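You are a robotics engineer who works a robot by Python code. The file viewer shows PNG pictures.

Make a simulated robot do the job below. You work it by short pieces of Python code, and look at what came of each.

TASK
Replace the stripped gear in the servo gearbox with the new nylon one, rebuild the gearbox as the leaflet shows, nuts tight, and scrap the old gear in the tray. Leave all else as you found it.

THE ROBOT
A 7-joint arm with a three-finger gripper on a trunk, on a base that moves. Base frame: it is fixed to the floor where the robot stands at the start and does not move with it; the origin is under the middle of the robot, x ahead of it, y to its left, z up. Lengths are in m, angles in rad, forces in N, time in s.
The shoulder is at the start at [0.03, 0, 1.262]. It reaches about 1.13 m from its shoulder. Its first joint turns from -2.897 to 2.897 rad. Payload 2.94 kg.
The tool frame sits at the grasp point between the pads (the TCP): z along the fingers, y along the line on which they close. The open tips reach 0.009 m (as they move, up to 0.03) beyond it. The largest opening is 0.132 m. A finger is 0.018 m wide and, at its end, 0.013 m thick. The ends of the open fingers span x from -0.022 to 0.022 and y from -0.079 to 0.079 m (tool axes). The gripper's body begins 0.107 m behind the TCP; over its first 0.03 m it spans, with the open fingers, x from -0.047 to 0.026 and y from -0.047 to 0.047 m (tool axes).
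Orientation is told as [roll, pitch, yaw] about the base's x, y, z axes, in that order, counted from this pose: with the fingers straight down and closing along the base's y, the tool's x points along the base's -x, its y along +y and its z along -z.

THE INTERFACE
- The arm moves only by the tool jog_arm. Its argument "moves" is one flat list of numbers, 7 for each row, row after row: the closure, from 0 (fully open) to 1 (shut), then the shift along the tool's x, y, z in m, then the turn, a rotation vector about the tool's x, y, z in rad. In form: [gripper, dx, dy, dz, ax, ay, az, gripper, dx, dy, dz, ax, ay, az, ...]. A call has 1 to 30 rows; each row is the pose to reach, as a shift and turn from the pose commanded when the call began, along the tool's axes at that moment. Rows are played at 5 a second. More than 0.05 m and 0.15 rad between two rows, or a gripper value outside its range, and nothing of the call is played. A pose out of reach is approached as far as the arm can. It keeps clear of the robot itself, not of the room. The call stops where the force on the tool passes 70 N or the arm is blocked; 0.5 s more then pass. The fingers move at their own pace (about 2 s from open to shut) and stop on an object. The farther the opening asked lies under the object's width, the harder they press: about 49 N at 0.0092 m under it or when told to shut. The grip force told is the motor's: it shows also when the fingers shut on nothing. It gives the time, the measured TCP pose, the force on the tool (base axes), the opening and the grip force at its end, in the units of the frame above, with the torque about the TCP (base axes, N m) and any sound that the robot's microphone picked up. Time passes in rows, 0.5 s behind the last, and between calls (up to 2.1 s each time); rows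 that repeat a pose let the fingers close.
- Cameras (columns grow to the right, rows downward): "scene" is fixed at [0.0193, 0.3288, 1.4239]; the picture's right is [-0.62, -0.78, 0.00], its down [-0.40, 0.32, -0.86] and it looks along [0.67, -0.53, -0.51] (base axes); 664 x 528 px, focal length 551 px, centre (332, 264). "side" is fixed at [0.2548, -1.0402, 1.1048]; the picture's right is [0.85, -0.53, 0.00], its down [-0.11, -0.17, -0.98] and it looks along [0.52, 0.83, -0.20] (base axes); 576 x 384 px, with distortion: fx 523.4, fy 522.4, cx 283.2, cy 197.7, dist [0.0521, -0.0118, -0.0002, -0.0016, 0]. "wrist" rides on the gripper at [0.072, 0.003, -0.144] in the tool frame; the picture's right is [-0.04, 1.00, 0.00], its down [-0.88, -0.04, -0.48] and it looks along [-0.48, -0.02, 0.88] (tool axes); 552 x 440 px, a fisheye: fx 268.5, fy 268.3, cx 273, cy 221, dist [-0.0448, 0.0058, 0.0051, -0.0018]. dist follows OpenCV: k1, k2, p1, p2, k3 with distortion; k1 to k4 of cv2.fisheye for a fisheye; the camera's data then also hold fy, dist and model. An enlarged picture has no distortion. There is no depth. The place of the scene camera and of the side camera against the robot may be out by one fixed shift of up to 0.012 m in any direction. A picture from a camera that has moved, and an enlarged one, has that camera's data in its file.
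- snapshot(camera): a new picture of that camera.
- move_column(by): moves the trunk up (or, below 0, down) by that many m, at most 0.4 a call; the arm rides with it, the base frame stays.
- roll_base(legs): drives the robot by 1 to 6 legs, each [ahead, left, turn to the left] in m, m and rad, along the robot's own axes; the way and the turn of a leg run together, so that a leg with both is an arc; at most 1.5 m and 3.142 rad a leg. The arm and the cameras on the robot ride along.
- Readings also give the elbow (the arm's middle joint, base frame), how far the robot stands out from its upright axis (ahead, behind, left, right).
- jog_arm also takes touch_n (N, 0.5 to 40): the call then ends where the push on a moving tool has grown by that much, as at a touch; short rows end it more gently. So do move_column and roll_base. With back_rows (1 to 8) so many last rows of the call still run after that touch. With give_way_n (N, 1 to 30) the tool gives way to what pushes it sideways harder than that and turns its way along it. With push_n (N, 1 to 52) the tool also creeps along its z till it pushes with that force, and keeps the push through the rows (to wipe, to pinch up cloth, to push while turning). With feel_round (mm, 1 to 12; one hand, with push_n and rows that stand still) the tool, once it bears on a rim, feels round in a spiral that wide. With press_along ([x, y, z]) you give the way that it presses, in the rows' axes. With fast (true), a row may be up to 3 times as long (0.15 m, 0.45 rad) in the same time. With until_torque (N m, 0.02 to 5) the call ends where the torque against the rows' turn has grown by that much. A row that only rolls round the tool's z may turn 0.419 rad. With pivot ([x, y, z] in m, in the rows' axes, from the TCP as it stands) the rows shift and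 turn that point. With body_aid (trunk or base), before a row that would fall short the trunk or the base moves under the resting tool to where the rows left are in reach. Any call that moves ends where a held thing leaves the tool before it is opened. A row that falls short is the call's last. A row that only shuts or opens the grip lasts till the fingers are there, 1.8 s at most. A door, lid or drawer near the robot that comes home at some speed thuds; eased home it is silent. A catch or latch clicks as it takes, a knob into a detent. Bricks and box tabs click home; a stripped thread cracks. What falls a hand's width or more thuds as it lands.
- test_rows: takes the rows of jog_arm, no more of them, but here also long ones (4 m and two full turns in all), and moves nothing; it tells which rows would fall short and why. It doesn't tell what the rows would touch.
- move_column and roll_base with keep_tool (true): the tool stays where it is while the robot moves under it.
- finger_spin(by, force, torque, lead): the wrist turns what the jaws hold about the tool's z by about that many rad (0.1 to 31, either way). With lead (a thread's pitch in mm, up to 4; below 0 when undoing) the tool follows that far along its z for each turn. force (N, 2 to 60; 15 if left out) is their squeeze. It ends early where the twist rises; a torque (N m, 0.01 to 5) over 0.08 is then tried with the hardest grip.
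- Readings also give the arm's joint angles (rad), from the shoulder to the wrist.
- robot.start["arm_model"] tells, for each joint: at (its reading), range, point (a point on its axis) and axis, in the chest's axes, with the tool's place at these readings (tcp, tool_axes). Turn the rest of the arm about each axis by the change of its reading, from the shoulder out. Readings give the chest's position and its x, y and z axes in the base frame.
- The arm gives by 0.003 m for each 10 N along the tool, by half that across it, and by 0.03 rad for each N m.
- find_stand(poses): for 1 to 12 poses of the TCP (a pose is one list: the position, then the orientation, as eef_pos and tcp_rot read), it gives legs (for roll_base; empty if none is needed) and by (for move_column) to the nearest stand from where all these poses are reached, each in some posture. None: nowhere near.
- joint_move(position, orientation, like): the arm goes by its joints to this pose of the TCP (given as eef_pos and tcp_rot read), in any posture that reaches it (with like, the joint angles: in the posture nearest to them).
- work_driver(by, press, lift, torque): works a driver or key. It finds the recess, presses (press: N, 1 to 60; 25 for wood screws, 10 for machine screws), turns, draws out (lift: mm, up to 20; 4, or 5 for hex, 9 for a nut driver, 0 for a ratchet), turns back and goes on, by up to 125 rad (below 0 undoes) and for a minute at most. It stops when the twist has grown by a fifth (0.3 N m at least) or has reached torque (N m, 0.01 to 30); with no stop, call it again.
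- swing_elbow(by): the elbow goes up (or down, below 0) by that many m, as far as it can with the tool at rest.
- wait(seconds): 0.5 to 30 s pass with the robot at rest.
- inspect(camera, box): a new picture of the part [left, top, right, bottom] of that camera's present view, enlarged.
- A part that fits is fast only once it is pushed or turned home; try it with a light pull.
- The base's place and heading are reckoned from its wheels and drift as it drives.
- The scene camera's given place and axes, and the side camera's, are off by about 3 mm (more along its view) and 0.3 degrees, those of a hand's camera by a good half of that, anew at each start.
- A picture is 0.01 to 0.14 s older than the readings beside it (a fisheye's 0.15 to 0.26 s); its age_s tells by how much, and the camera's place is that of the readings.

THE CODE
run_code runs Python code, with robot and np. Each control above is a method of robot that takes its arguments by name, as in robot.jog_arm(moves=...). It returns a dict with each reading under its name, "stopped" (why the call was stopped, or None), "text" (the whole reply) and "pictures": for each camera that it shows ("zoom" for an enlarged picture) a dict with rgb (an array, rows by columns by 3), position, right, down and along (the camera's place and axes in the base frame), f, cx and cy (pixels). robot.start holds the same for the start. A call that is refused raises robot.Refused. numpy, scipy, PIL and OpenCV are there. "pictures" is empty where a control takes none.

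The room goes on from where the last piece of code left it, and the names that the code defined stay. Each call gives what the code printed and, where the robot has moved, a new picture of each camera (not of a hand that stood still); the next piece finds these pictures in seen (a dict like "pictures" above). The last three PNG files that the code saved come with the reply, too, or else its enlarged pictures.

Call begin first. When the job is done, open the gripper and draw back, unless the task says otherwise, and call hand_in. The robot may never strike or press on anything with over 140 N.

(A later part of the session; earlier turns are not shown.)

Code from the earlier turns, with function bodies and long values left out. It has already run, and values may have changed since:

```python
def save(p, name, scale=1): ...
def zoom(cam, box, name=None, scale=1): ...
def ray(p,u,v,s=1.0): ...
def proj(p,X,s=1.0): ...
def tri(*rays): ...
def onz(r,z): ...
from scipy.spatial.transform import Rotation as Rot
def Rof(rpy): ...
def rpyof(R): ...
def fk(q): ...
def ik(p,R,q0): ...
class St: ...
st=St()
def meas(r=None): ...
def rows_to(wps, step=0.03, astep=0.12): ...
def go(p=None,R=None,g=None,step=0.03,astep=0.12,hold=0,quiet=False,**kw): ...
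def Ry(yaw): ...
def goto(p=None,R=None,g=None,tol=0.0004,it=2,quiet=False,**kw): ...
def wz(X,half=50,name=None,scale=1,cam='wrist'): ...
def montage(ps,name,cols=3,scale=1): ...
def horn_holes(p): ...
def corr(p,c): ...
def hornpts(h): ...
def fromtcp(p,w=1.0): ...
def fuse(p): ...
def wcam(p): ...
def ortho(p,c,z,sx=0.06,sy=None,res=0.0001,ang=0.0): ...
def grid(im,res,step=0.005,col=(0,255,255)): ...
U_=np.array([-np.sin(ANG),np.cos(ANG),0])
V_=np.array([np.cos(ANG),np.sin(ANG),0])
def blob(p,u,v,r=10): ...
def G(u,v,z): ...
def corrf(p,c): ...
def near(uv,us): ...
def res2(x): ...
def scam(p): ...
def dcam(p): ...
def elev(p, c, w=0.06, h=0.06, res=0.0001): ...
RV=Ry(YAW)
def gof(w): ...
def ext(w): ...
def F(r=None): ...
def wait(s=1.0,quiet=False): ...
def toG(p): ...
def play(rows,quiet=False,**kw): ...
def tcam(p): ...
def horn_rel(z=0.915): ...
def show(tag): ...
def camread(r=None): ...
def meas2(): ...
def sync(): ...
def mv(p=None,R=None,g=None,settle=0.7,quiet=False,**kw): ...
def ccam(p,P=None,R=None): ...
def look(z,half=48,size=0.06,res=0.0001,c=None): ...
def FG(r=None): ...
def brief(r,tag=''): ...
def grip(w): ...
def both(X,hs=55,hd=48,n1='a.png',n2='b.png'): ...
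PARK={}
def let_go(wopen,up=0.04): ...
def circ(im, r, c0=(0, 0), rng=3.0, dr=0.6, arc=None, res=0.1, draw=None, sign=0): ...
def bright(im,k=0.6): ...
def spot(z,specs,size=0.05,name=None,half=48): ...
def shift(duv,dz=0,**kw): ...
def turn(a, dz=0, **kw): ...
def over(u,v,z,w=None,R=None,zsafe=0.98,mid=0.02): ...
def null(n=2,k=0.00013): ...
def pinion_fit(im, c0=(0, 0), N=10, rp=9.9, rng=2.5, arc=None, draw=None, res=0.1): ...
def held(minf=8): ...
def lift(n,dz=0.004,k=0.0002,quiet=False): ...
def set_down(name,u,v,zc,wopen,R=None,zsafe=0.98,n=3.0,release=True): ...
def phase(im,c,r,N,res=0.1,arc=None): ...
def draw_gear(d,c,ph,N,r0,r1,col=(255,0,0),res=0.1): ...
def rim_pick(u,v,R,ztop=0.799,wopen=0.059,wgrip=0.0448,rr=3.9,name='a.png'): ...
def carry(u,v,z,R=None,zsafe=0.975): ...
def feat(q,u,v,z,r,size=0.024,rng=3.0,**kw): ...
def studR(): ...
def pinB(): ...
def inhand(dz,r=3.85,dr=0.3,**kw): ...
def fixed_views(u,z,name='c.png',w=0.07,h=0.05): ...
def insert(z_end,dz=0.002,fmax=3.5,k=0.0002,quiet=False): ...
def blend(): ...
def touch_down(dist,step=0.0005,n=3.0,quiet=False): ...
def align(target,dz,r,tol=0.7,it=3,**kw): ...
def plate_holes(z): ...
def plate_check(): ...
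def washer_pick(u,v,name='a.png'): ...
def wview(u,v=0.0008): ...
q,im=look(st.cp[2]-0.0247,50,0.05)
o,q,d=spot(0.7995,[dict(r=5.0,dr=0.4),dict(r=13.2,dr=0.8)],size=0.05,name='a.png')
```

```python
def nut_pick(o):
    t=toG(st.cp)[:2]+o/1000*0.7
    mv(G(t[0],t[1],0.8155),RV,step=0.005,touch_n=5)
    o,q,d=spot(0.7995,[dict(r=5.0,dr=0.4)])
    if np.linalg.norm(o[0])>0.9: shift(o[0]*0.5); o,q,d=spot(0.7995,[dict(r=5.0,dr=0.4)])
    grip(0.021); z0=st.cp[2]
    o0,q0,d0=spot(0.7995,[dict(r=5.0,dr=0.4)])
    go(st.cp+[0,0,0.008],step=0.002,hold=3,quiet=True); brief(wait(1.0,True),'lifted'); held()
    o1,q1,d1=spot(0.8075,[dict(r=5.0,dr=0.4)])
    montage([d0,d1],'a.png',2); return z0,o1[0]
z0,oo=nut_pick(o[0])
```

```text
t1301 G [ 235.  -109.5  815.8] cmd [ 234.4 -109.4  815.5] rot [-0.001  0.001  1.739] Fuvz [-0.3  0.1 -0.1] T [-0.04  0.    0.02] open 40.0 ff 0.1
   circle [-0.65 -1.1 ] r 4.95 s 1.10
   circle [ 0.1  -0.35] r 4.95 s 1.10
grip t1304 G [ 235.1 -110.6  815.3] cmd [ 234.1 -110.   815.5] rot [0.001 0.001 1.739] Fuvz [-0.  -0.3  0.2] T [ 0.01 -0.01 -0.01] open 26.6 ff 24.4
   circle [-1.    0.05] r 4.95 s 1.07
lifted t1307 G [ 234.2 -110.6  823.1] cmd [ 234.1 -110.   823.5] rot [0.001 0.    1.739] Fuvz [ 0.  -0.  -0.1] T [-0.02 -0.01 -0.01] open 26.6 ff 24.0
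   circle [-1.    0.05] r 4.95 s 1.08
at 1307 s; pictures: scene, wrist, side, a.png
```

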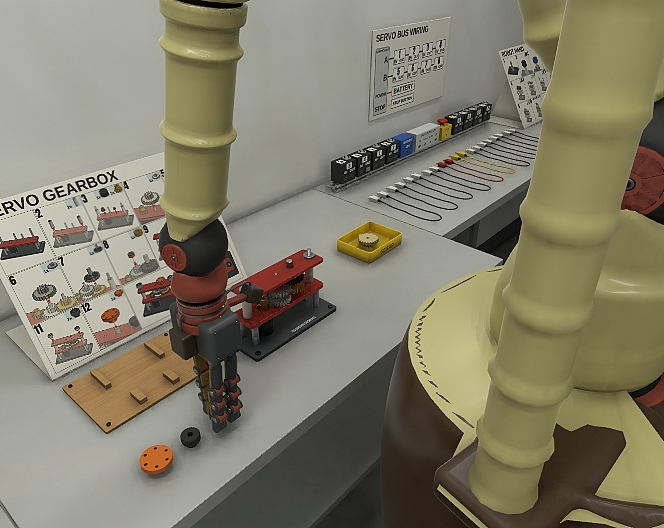

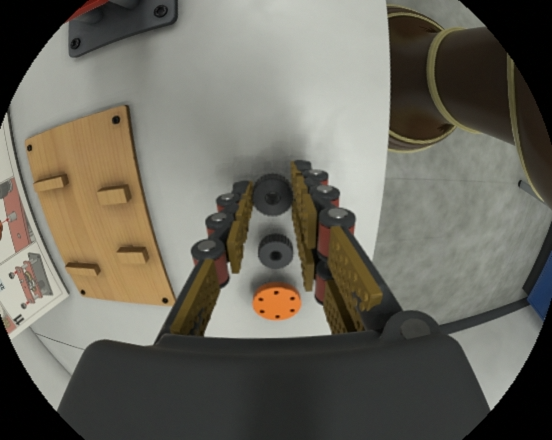

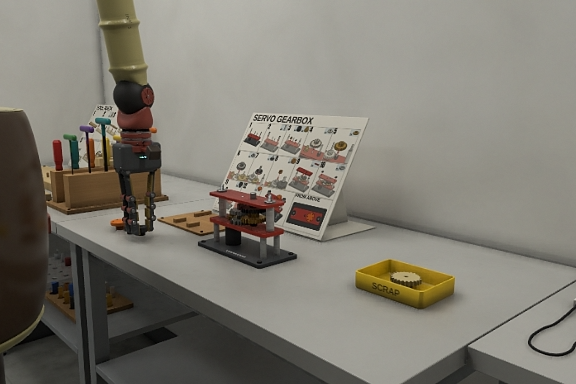

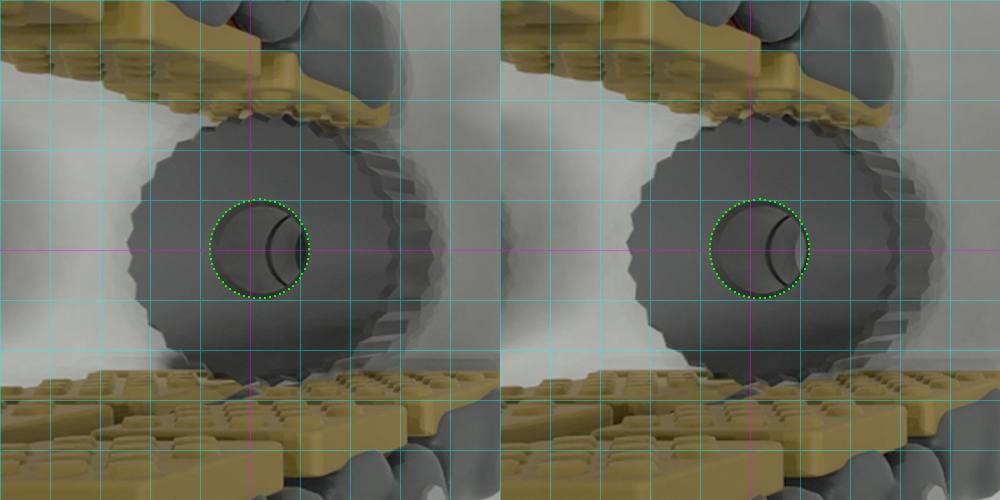

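```python
carry(0.0778+0.0008,0.0004,0.9515,zsafe=0.985)
pg,r3,d3,q=inhand(0.016,5.0)
print(pg,r3)
save(q,'b.png',1.5)
a1,b1=fixed_views(0.0778,0.915,'c.png',w=0.07,h=0.05)
```

```text
t1316 G [ 79.3   1.5 952.6] cmd [ 78.6   0.4 951.6] rot [0.001 0.    1.739] Fuvz [-0.4 -0.   0.1] T [0.02 0.   0.04] open 26.6 ff 24.9
[77.8117  0.5399] 4.800000000000001
at 1315 s; pictures: scene, wrist, side, b.png, c.png
```

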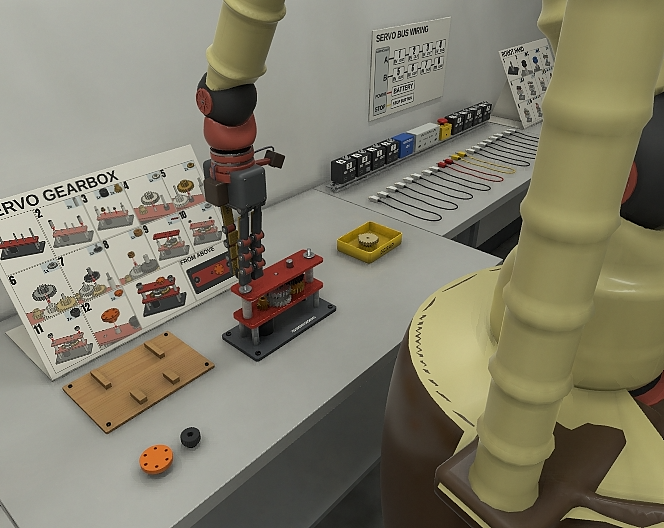

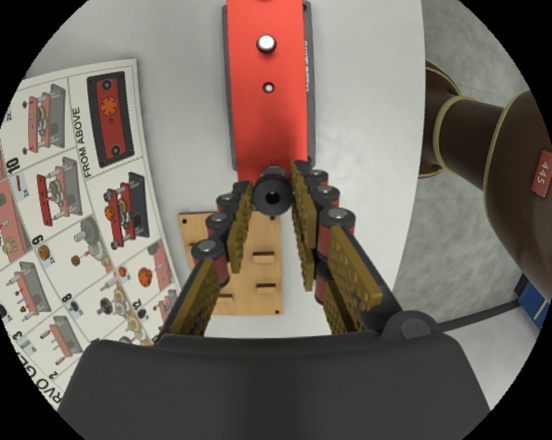

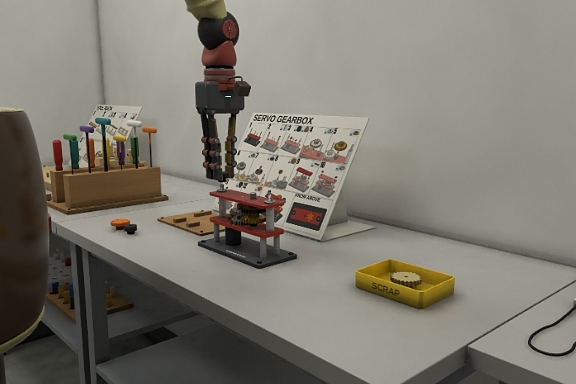

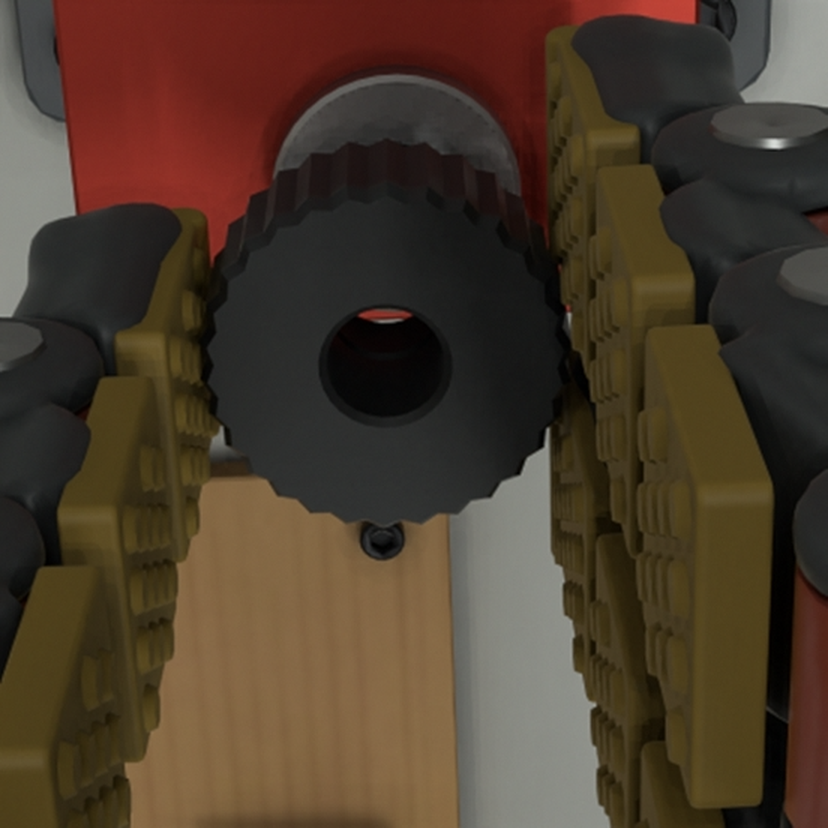

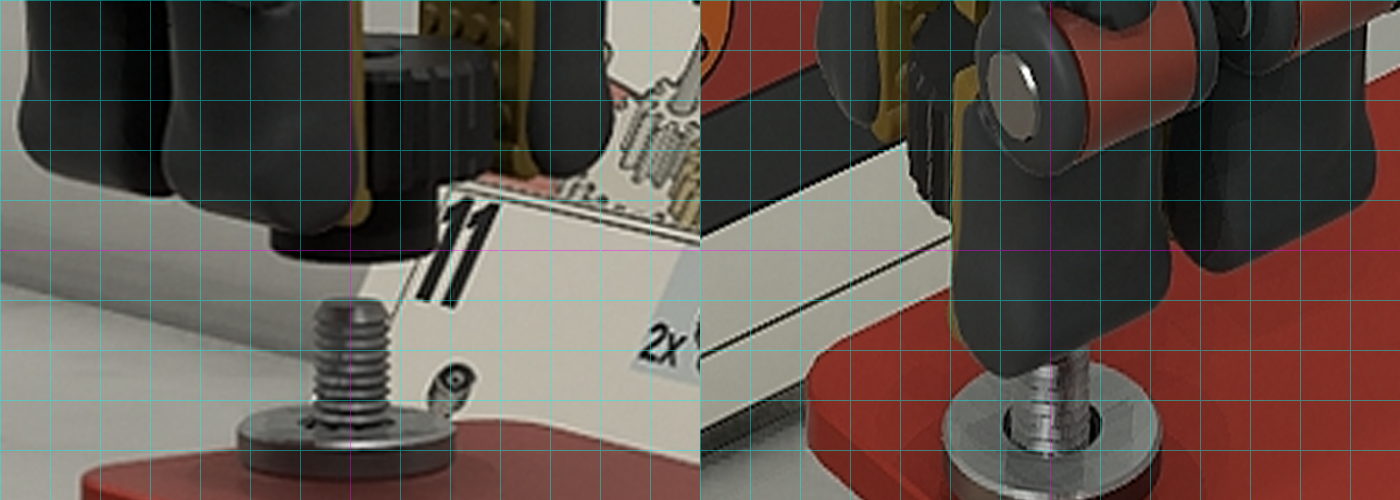

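```python
qq=ccam(wz(G(0.0778,0.0008,0.90),46)); pW,rW,dW=feat(qq,0.0778,0.0006,0.8968,10.8,size=0.04,dr=0.2,arc=(-60,60))
print(pW,rW); montage([dW],'a.png',1,1.5)
ok=insert(0.9375,dz=0.0015,fmax=3)
a1,b1=fixed_views(0.0778,0.91,'c.png',w=0.07,h=0.05)
```

```text
Traceback (most recent call last):
  File "code99", line 2, in <module>
    qq=ccam(wz(G(0.0778,0.0008,0.90),46)); pW,rW,dW=feat(qq,0.0778,0.0006,0.8968,10.8,size=0.04,dr=0.2,arc=(-60,60))
                                                    ~~~~^^^^^^^^^^^^^^^^^^^^^^^^^^^^^^^^^^^^^^^^^^^^^^^^^^^^^^^^^^^^
  File "code67", line 8, in feat
    cc,rr,s=circ(im,r,rng=rng,draw=d,**kw)
            ~~~~^^^^^^^^^^^^^^^^^^^^^^^^^^
  File "code27", line 5, in circ
    a=np.radians(np.concatenate([np.arange(a0,a1,3.) for a0,a1 in (arc or [(0,360)])]))
                                                         ^^^^^
TypeError: cannot unpack non-iterable int object
at 1315 s; pictures: 1839_zoom.png
```

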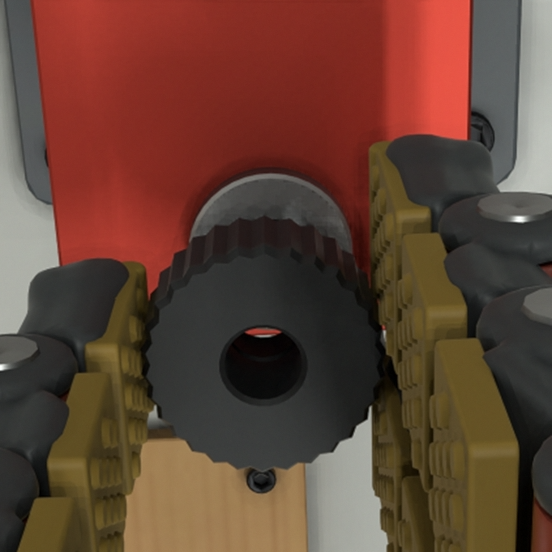

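```python
qq=ccam(wz(G(0.0778,0.0008,0.90),46)); pW,rW,dW=feat(qq,0.0778,0.0006,0.8968,10.8,size=0.04,dr=0.2,arc=[(-70,70)])
print(pW,rW,pg); montage([dW],'a.png',1,1.5)
```

```text
[79.55  0.25] 10.700000000000001 [77.8117  0.5399]
at 1315 s; pictures: a.png
```

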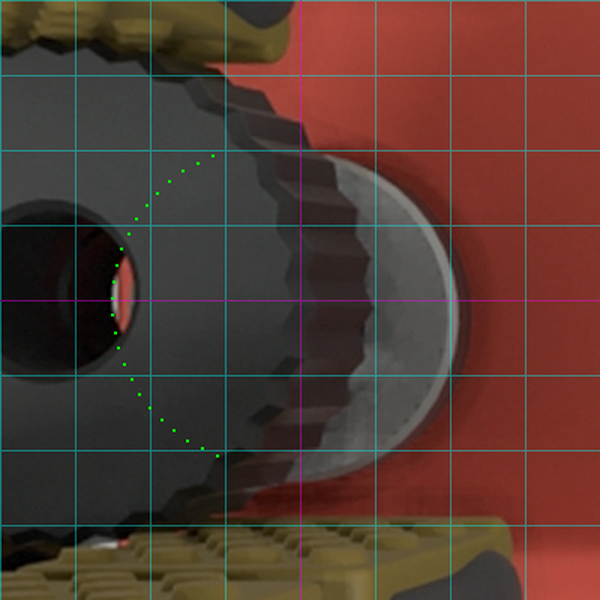

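```python
shift([0,-0.4])
ok=insert(0.9370,dz=0.0015,fmax=3)
a1,b1=fixed_views(0.0778,0.91,'c.png',w=0.07,h=0.05)
```

```text
t1318 G [ 79.1   0.3 949.4] cmd [ 78.6   0.  950.2] rot [0.001 0.    1.739] Fuvz [-0.3 -0.4 -0.3] T [-0.01 -0.04  0.  ] open 26.6 ff 24.4
 t1319 G [ 78.9  -0.5 948.5] cmd [ 78.6   0.  948.7] rot [0.001 0.    1.739] Fuvz [-0.2  0.2 -0.1] T [-0.04 -0.04  0.  ] open 26.6 ff 24.7
 t1320 G [ 78.6  -0.2 948. ] cmd [ 78.6   0.  947.2] rot [0.001 0.    1.739] Fuvz [0.  0.2 0.1] T [-0.01  0.    0.  ] open 26.6 ff 24.3
 t1321 G [ 78.8  -0.2 944.6] cmd [ 78.6   0.  945.7] rot [0.001 0.    1.739] Fuvz [ 0.1 -0.1 -0.6] T [0.02 0.03 0.  ] open 26.6 ff 24.2
 t1322 G [ 78.5   0.5 944.3] cmd [ 78.6   0.  944.2] rot [-0.001  0.002  1.739] Fuvz [-0.6  1.3 -0.1] T [-0.03 -0.03 -0.02] open 26.6 ff 24.6
 t1323 G [ 78.2  -0.2 942.1] cmd [ 78.5   0.3 942.7] rot [0.001 0.002 1.739] Fuvz [-0.5  0.1 -0.2] T [-0.01  0.    0.04] open 26.6 ff 24.2
 t1324 G [ 78.8   1.1 941.8] cmd [ 78.5   0.3 941.2] rot [0.001 0.    1.739] Fuvz [-0.2 -0.1 -0.1] T [ 0.    0.02 -0.02] open 26.6 ff 24.3
 t1325 G [ 78.7  -0.4 938.3] cmd [ 78.5   0.3 939.7] rot [0.001 0.003 1.739] Fuvz [-3.5 -0.4 -0.4] T [-0.09 -0.05 -0.02] open 27.0 ff 24.6
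 t1326 G [ 78.7  -0.3 938.3] cmd [ 77.8   0.2 938.2] rot [0.001 0.002 1.739] Fuvz [-1.5 -1.2  2.2] T [-0.07 -0.01 -0.02] open 27.0 ff 24.1
 t1328 G [ 78.7  -0.3 938.3] cmd [ 77.5  -0.  937. ] rot [0.001 0.003 1.739] Fuvz [-2.5 -1.9  6.9] T [-0.06  0.07  0.01] open 27.0 ff 24.6
resistance at 0.937
at 1328 s; pictures: scene, wrist, side, c.png
```

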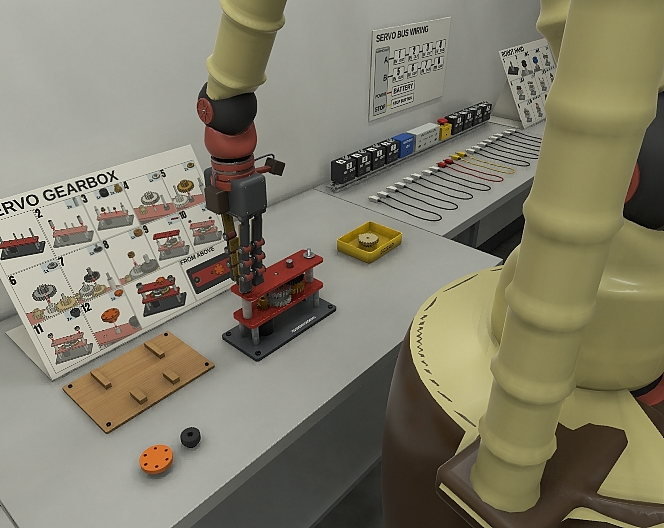

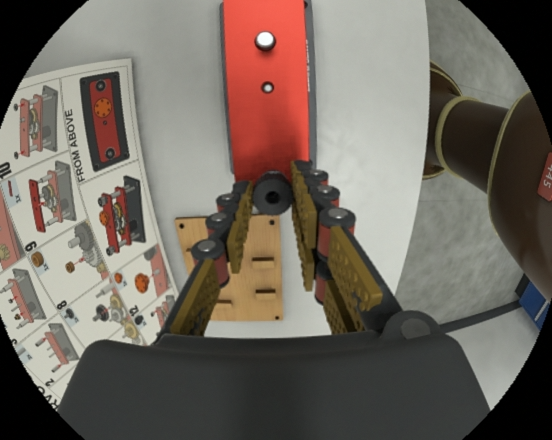

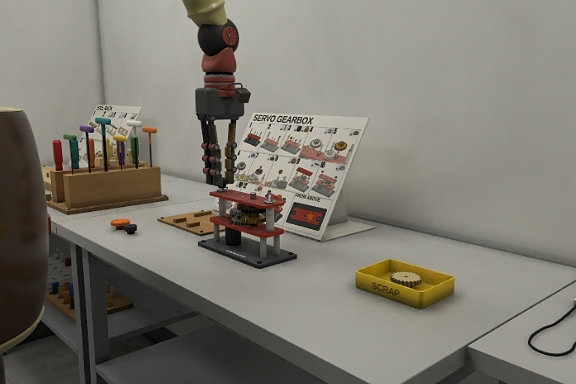

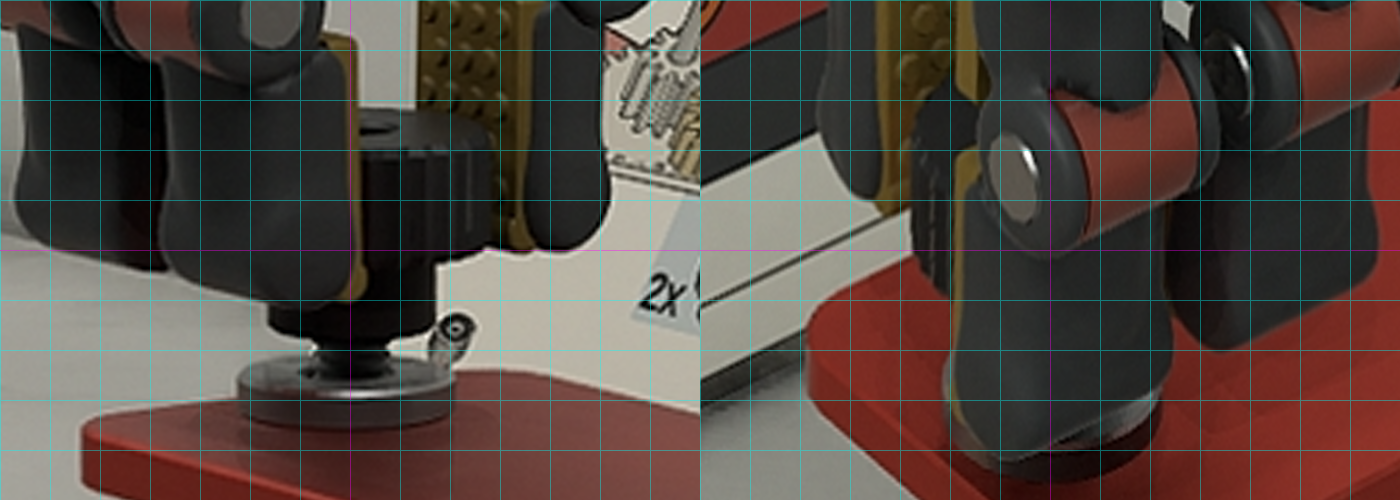

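```python
go(st.cp+(U_*-0.3+V_*-0.2)/1000+[0,0,0.0006],quiet=True,hold=2); wait(0.8)
def spin(by,force=15,torque=None,lead=1.25):
    kw=dict(by=by,force=force)
    if torque: kw['torque']=torque
    if lead: kw['lead']=lead
    r=robot.finger_spin(**kw); st.r=r; print(r['text']); sync(); st.g=gof(r['opening']); print('G',(toG(st.cp)*1000).round(1)); return r
r=spin(6.3)
a1,b1=fixed_views(0.0778,0.91,'c.png',w=0.07,h=0.05)
```

```text
wait t1329 G [ 78.7  -0.3 938.3] cmd [ 77.2  -0.2 937.6] rot [0.003 0.003 1.739] Fuvz [-2.8 -1.9  6.8] T [-0.11  0.06 -0.01] open 27.0 ff 25.3
t: 1347.3
eef_pos: [0.7092, -0.0464, 0.939]
tcp_rot: [-0.004, 0.001, -1.42]
force: [0.0, 0.7, 0.4]
mean force: [-0.15, -0.02, -0.33]
ft_torque: [0.0, 0.02, -0.02]
opening: 0.0401
finger_force: 0.0
joint angles: [-0.145, 0.344, 0.702, 1.6, 0.002, 0.494, 1.56]
elbow: [0.4771, -0.0793, 1.5529]
trunk travel left (down, up): [-0.33, 0.21]
robot x, y, heading: [0.1562, -0.1205, -0.001]
stands out: [0.61, 0.287, 0.274, 0.271]
chest position: [0.1629, -0.1194, 1.2657]
chest axes: [[1.0, -0.0041, -0.0048], [0.0041, 1.0, -0.0015], [0.0048, 0.0015, 1.0]]
fingers rolled: 6.301
strokes: 3
G [ 77.    0.9 938.9]
at 1347 s; pictures: scene, wrist, side, c.png
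```

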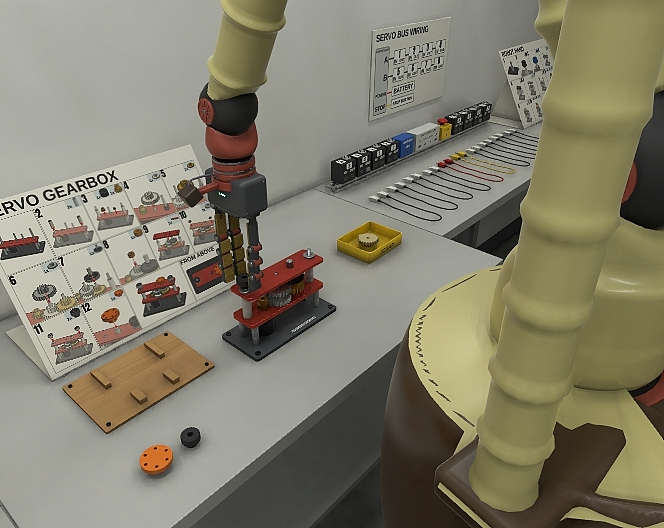

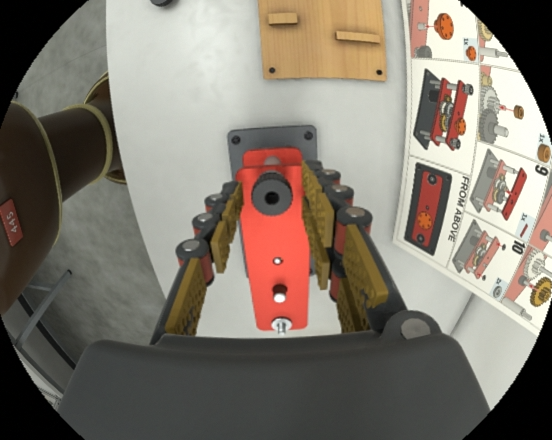

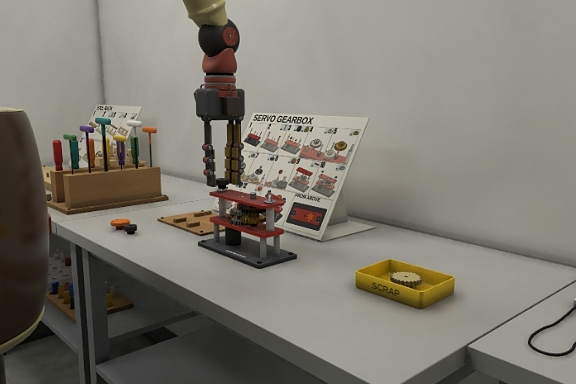

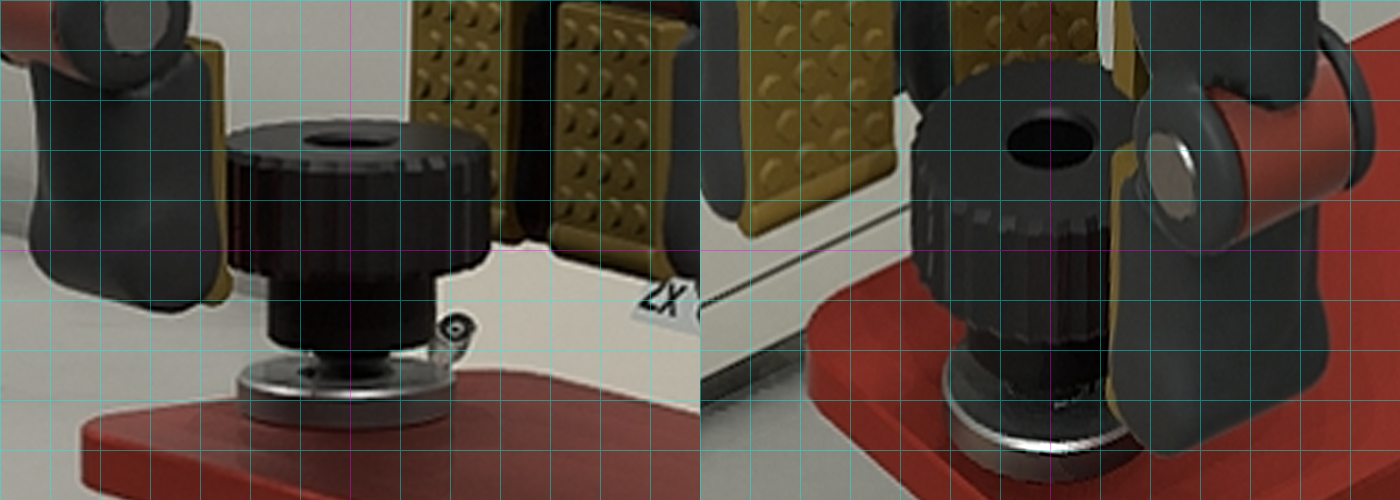

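```python
RW=RV@Rot.from_rotvec([0,0,np.pi]).as_matrix()
def upright(R):
    a=np.arctan2(R[1,1],R[0,1]); y=np.array([np.cos(a),np.sin(a),0]); z=np.array([0,0,-1.]); return np.c_[np.cross(y,z),y,z]
mv(G(0.0778,0.0002,0.9365),upright(st.cR),step=0.003)
o,q,d=spot(0.9213,[dict(r=5.0,dr=0.4)],name='a.png')
r=spin(25)
a1,b1=fixed_views(0.0778,0.91,'c.png',w=0.07,h=0.05)
```

```text
t1348 G [ 78.6   0.8 936.6] cmd [ 78.    0.4 936.5] rot [ 0.002  0.005 -1.42 ] Fuvz [ 0.1 -0.  -0. ] T [0. 0. 0.] open 40.1 ff 0.1
   circle [-0.15 -0.35] r 4.95 s 1.33
t: 1442.1
eef_pos: [0.7086, -0.0456, 0.9326]
tcp_rot: [-0.004, -0.003, 0.775]
force: [0.9, -0.2, -0.1]
mean force: [-0.63, 0.4, -0.57]
ft_torque: [-0.01, 0.01, 0.01]
opening: 0.0401
finger_force: 0.0
joint angles: [-0.147, 0.351, 0.707, 1.6, 0.0, 0.473, -0.63]
elbow: [0.4773, -0.0837, 1.5494]
trunk travel left (down, up): [-0.33, 0.21]
robot x, y, heading: [0.1562, -0.1205, -0.001]
stands out: [0.608, 0.287, 0.274, 0.271]
chest position: [0.1629, -0.1194, 1.2657]
chest axes: [[1.0, -0.0041, -0.0048], [0.0041, 1.0, -0.0015], [0.0048, 0.0015, 1.0]]
fingers rolled: 19.809
strokes: 10
stopped: it turns too hard, or the strokes slip, at about 0.38 N m
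G [ 78.2   1.  932. ]
at 1442 s; pictures: scene, wrist, side, a.png, c.png
```

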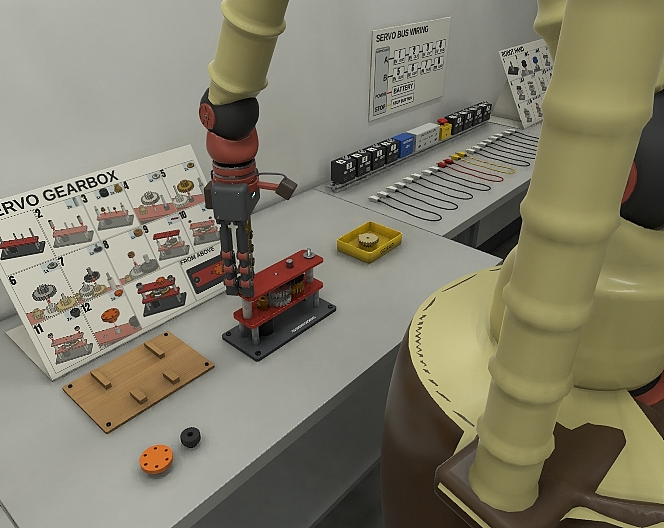

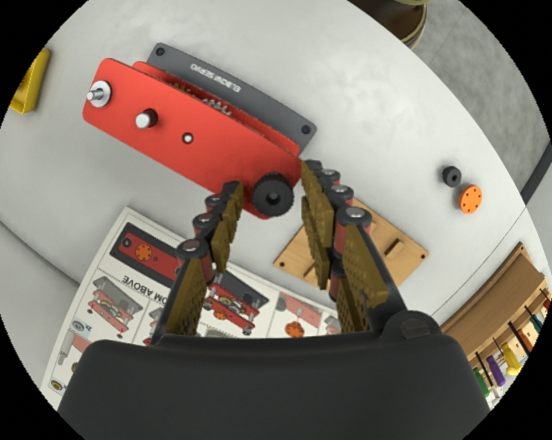

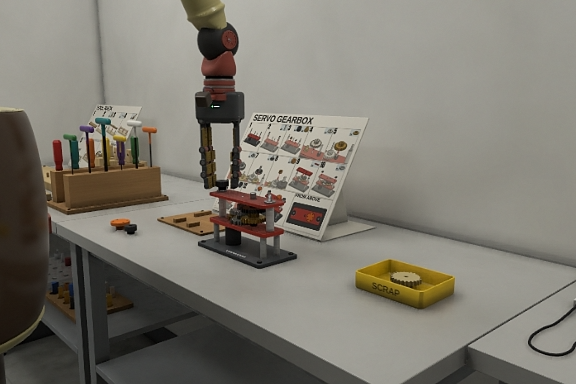

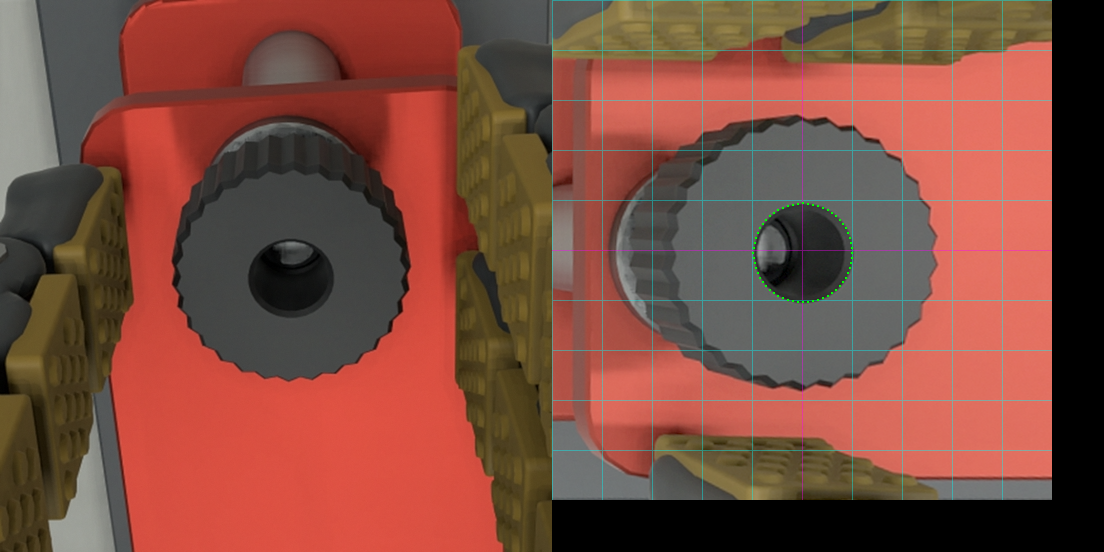

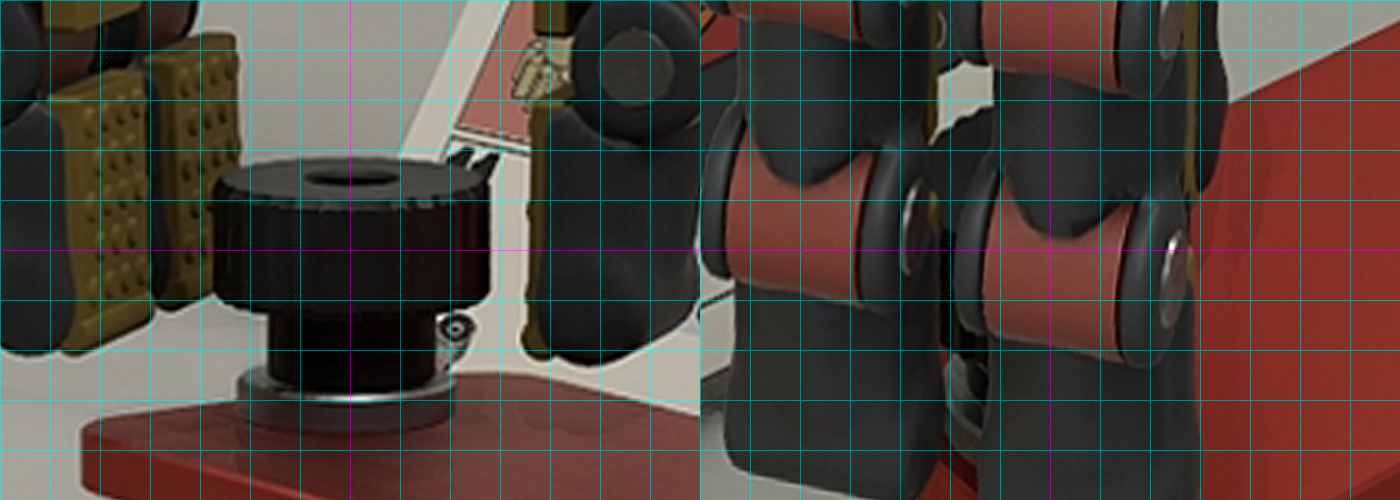

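```python
mv(G(0.0778,0.0002,0.9335),upright(st.cR),step=0.003)
o,q,d0=spot(0.9173,[dict(r=5.0,dr=0.4)],size=0.04)
if np.linalg.norm(o[0])>0.7: shift(o[0]*0.6); o,q,d0=spot(0.9173,[dict(r=5.0,dr=0.4)],size=0.04)
grip(0.018); null(2)
o,q,d1=spot(0.9173,[dict(r=5.0,dr=0.4)],size=0.04)
for i in range(4):
    r=turn(0.03,astep=0.015,hold=2,quiet=True,until_torque=0.45); r2=wait(0.5,True); brief(r2,'tw '+str(r['stopped']))
    if r['stopped'] or abs(r2['ft_torque'][2])>0.4: break
o,q,d2=spot(0.9173,[dict(r=5.0,dr=0.4)],size=0.04)
montage([d0,d1,d2],'a.png',3)
```

```text
t1443 G [ 77.1   0.3 933.9] cmd [ 77.9   0.2 933.5] rot [-0.004 -0.003  0.775] Fuvz [ 0.3 -0.1  0.1] T [-0.01  0.    0.02] open 40.1 ff 0.0
   circle [-0.3   0.45] r 4.85 s 0.92
grip t1446 G [ 77.2  -1.2 933.9] cmd [ 77.9   0.2 933.5] rot [-0.004 -0.003  0.774] Fuvz [-0.8 -0.1 -0.1] T [0.07 0.07 0.09] open 26.6 ff 36.9
   circle [0.25 0.65] r 4.80 s 0.96
tw None t1447 G [ 77.2  -1.  933.9] cmd [ 77.9   0.2 933.5] rot [-0.004 -0.002  0.747] Fuvz [-3.1  1.2  0.1] T [ 0.01 -0.04  0.14] open 26.6 ff 37.2
tw None t1449 G [ 77.3  -0.9 933.8] cmd [ 77.9   0.2 933.5] rot [-0.001 -0.006  0.715] Fuvz [-0.6 -0.6  0.1] T [0.04 0.05 0.11] open 26.6 ff 36.6
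tw None t1450 G [ 77.3  -0.8 933.8] cmd [ 77.9   0.2 933.5] rot [ 0.    -0.005  0.686] Fuvz [-3.1  0.5  1.6] T [0.02 0.09 0.09] open 26.6 ff 36.9
tw None t1452 G [ 77.3  -0.8 933.8] cmd [ 77.9   0.2 933.5] rot [ 0.002 -0.003  0.652] Fuvz [-1.6  3.2 -0.2] T [ 0.03 -0.06  0.1 ] open 26.6 ff 36.3
   circle [0.05 0.2 ] r 4.80 s 0.97
at 1452 s; pictures: scene, wrist, side, a.png
```

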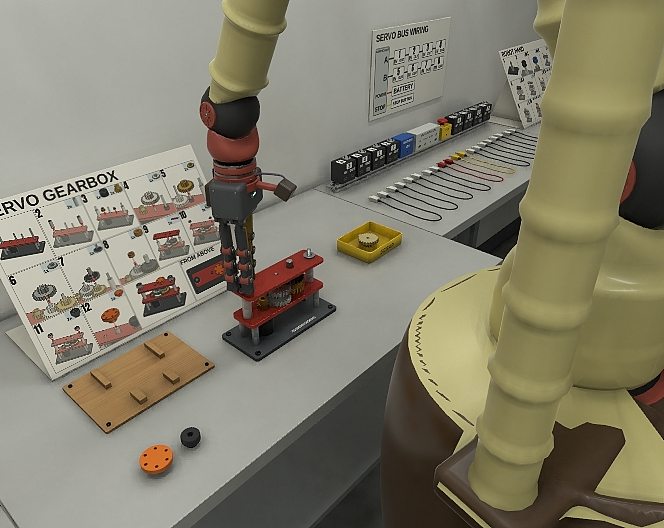

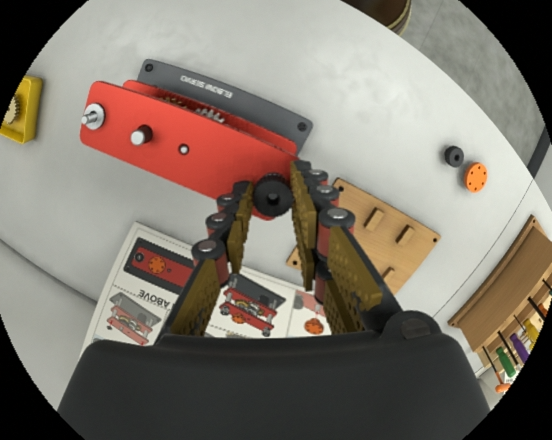

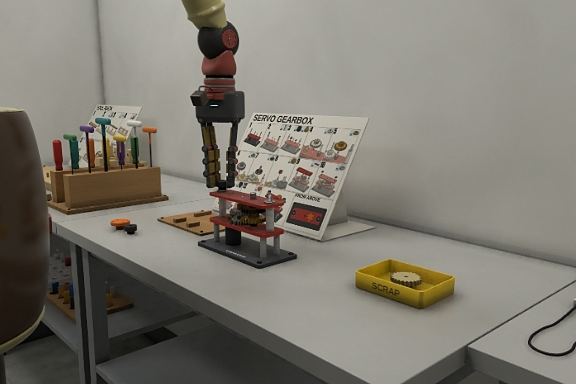

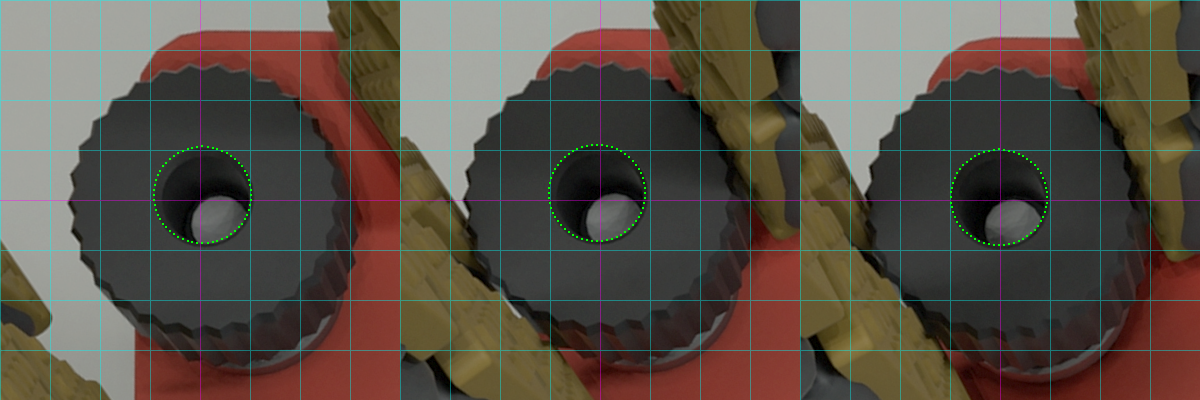

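```python
def snug(n,da=0.08,tq=0.45):
    tot=0
    for i in range(n):
        f=FG(); d=(U_*f[0]+V_*f[1])*0.00008 if np.hypot(f[0],f[1])>2 else np.zeros(3)
        st_R=st.cR@Rot.from_rotvec([0,0,da]).as_matrix()
        r=go(st.cp+d-[0,0,da/(2*np.pi)*0.00125],st_R,astep=0.02,hold=3,quiet=True,until_torque=tq); tot+=da
        print('%.2f'%tot,'yaw',r['tcp_rot'][2],'F',FG(r).round(1),'T',r['ft_torque'],'open',r['opening'],r['finger_force'],r['stopped'],[l for l in r['text'].split('\n') if 'sound' in l or 'heard' in l])
        if r['stopped'] or r['ft_torque'][2]>tq: return True
    return False
snug(12)
```

```text
0.08 yaw 0.572 F [ 1.   0.4 -0.3] T [0.1, -0.01, 0.18] open 0.0266 37.0 None []
0.16 yaw 0.493 F [-0.5 -2.   0.1] T [0.09, -0.01, 0.15] open 0.0266 37.5 None []
0.24 yaw 0.428 F [-0.7 -2.5 -0. ] T [-0.02, 0.07, 0.41] open 0.0271 36.8 None []
0.32 yaw 0.339 F [-0.1 -2.7  1.6] T [-0.08, 0.0, 0.27] open 0.0271 37.7 None []
0.40 yaw 0.26 F [-0.3  1.2  1.6] T [-0.03, -0.05, 0.33] open 0.0271 37.5 None []
0.48 yaw 0.179 F [2.1 1.1 0.2] T [0.03, -0.04, 0.3] open 0.0271 38.7 None []
0.56 yaw 0.094 F [ 2.6 -1.9 -0.2] T [0.1, 0.07, 0.14] open 0.0266 36.1 None []
0.64 yaw 0.024 F [-0.2  2.1  2.2] T [0.03, -0.03, 0.33] open 0.027 36.9 None []
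0.72 yaw -0.059 F [-3.4  0.5  2.3] T [0.01, -0.06, 0.36] open 0.027 37.1 None []
0.80 yaw -0.137 F [ 1.8 -2.6  2.3] T [0.03, 0.05, 0.34] open 0.027 37.8 None []
0.88 yaw -0.228 F [ 3.7 -0.9  0.3] T [0.0, 0.05, 0.05] open 0.027 37.6 None []
0.96 yaw -0.296 F [2.  1.7 0.1] T [0.09, -0.06, 0.37] open 0.027 36.7 None []
at 1473 s; pictures: scene, wrist, side
```

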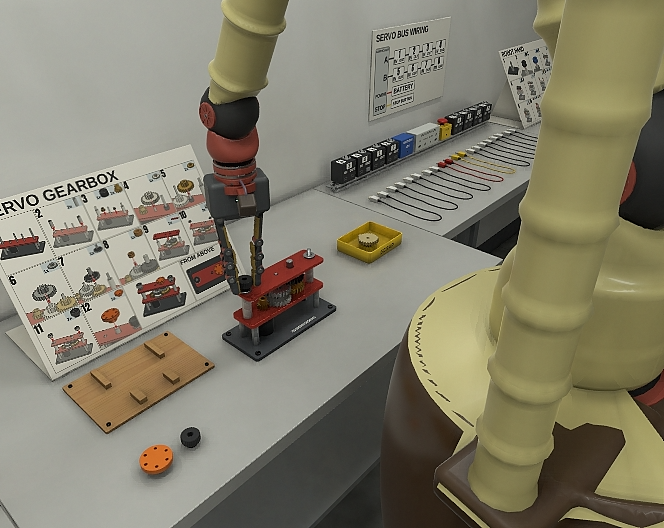

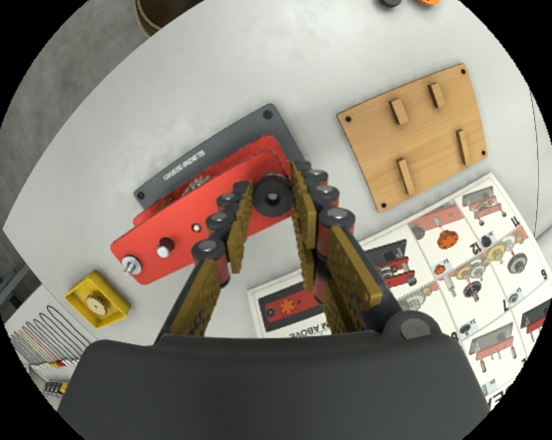

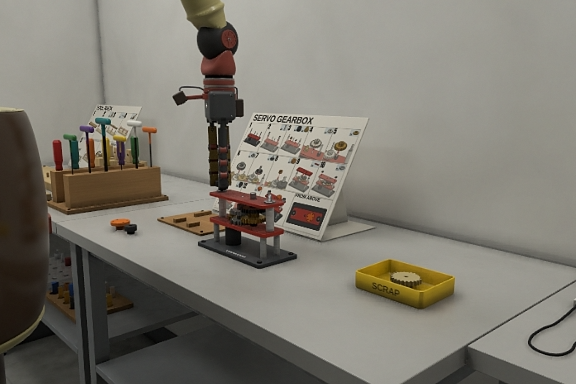

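```python
from scipy.ndimage import map_coordinates, gaussian_filter1d
def knurl(z=0.9173,N=None):
    q,im=look(z,48,0.04); d=grid(bright(im,0.7),0.0001)
    c,rr,s=circ(im,r=4.9,dr=0.3,draw=d)
    g=np.asarray(im,float); H,W=g.shape[:2]
    cx,cy=W/2-c[0]*10,H/2-c[1]*10
    # direction away from the camera in the picture
    dv=toG(st.cp)[:2]-toG(q['position'])[:2]; a0=np.arctan2(-dv[1],-dv[0])
    a=a0+np.radians(np.arange(-50,50,0.25)); rs=np.arange(120,150,0.5)
    X=cx+np.cos(a)[:,None]*rs; Y=cy+np.sin(a)[:,None]*rs
    P=np.stack([map_coordinates(g[...,k],[Y,X],order=1) for k in range(3)],-1)
    D=np.abs(np.diff(gaussian_filter1d(P,1.5,axis=1),axis=1)).sum(-1); e=rs[D.argmax(1)]
    e=e-np.polyval(np.polyfit(a-a0,e,2),a-a0)
    if N is None:
        Ns=np.arange(20,45); amp=[abs((e*np.exp(1j*n*a)).mean()) for n in Ns]; N=Ns[np.argmax(amp)]
    zc=(e*np.exp(1j*N*a)).mean()
    return N,np.degrees(np.angle(zc))/N,abs(zc),d
N,ph,am,d0=knurl(); print(N,ph,am)
ds=[d0]
for i in range(3):
    snug(1,0.06)
    N_,ph,am,d=knurl(N=N); print('   phase deg',ph,am); ds.append(d)
montage(ds,'a.png',4)
```

```text
28 5.615753980405837 1.1384945447166397
0.06 yaw -0.36 F [2.  1.6 0.4] T [0.06, -0.04, 0.37] open 0.0271 36.6 None []
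   phase deg 5.102698827894544 1.196534966970913
0.06 yaw -0.417 F [0.1 0.4 2.1] T [0.02, 0.0, 0.34] open 0.0271 38.0 None []
   phase deg 4.943037112897316 1.1813103527765998
0.06 yaw -0.476 F [-0.5  2.4  1.5] T [-0.06, -0.08, 0.27] open 0.0271 37.4 None []
   phase deg 4.8422074869814145 1.1307626549397671
at 1477 s; pictures: scene, wrist, side, a.png
```

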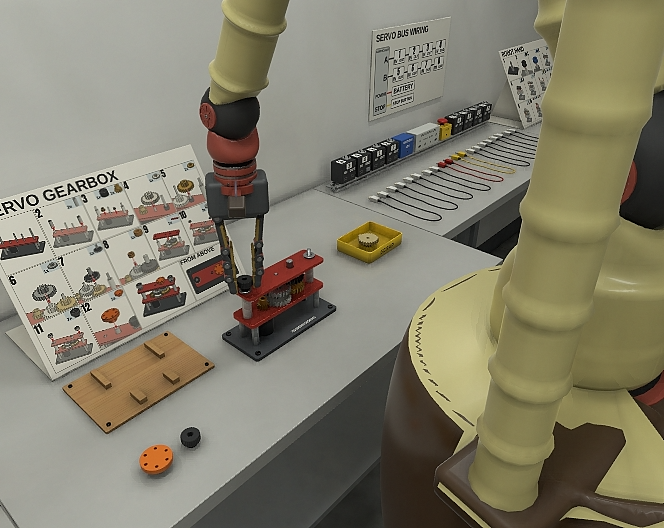

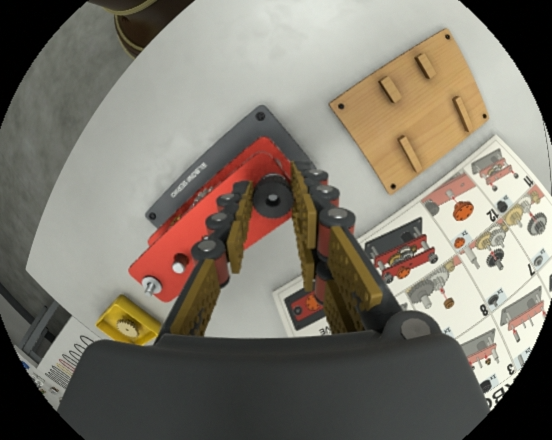

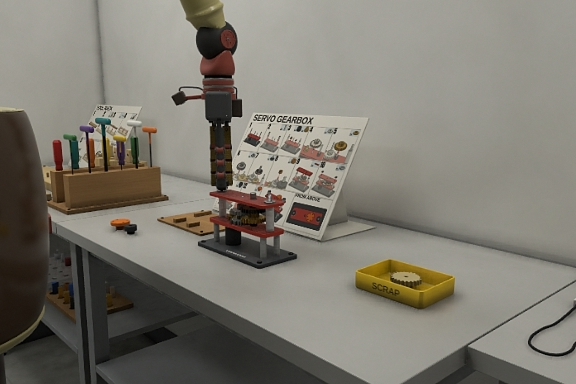

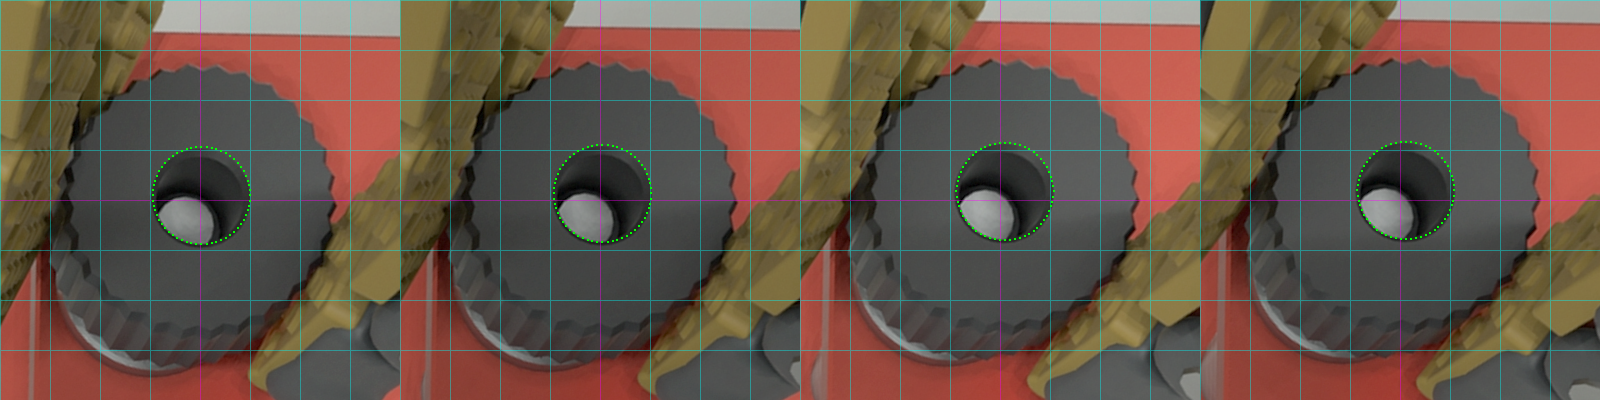

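```python
go(g=gof(0.040),hold=3,quiet=True); brief(wait(0.6,True),'open')
N_,phL,am,d=knurl(N=28); print('phase',phL)
go(st.cp+[0,0,0.01],step=0.005,quiet=True); mv(st.cp+[0,0,0.04],quiet=True)
a1,b1=fixed_views(0.0778,0.91,'c.png',w=0.07,h=0.05)
over(0.2847,-0.110,0.838,0.040,R=RV,zsafe=0.99)
o,q,d=spot(0.7995,[dict(r=5.0,dr=0.4)],size=0.05,name='b.png')
```

```text
open t1479 G [ 79.   -1.3 932.1] cmd [ 78.5  -0.  933.3] rot [ 0.005  0.    -0.485] Fuvz [-0.3  0.2  0.3] T [-0.05 -0.03 -0.03] open 40.0 ff 0.0
phase 3.9508257268022797
 t1490 G [ 285.2 -111.   837.4] cmd [ 284.8 -110.2  837.9] rot [ 0.    -0.001  1.741] Fuvz [-0.3 -0.2 -0.1] T [ 0.03  0.01 -0.02] open 40.0 ff 0.0
   circle [ 0.15 -0.4 ] r 4.95 s 1.08
at 1490 s; pictures: scene, wrist, side, c.png, b.png
```

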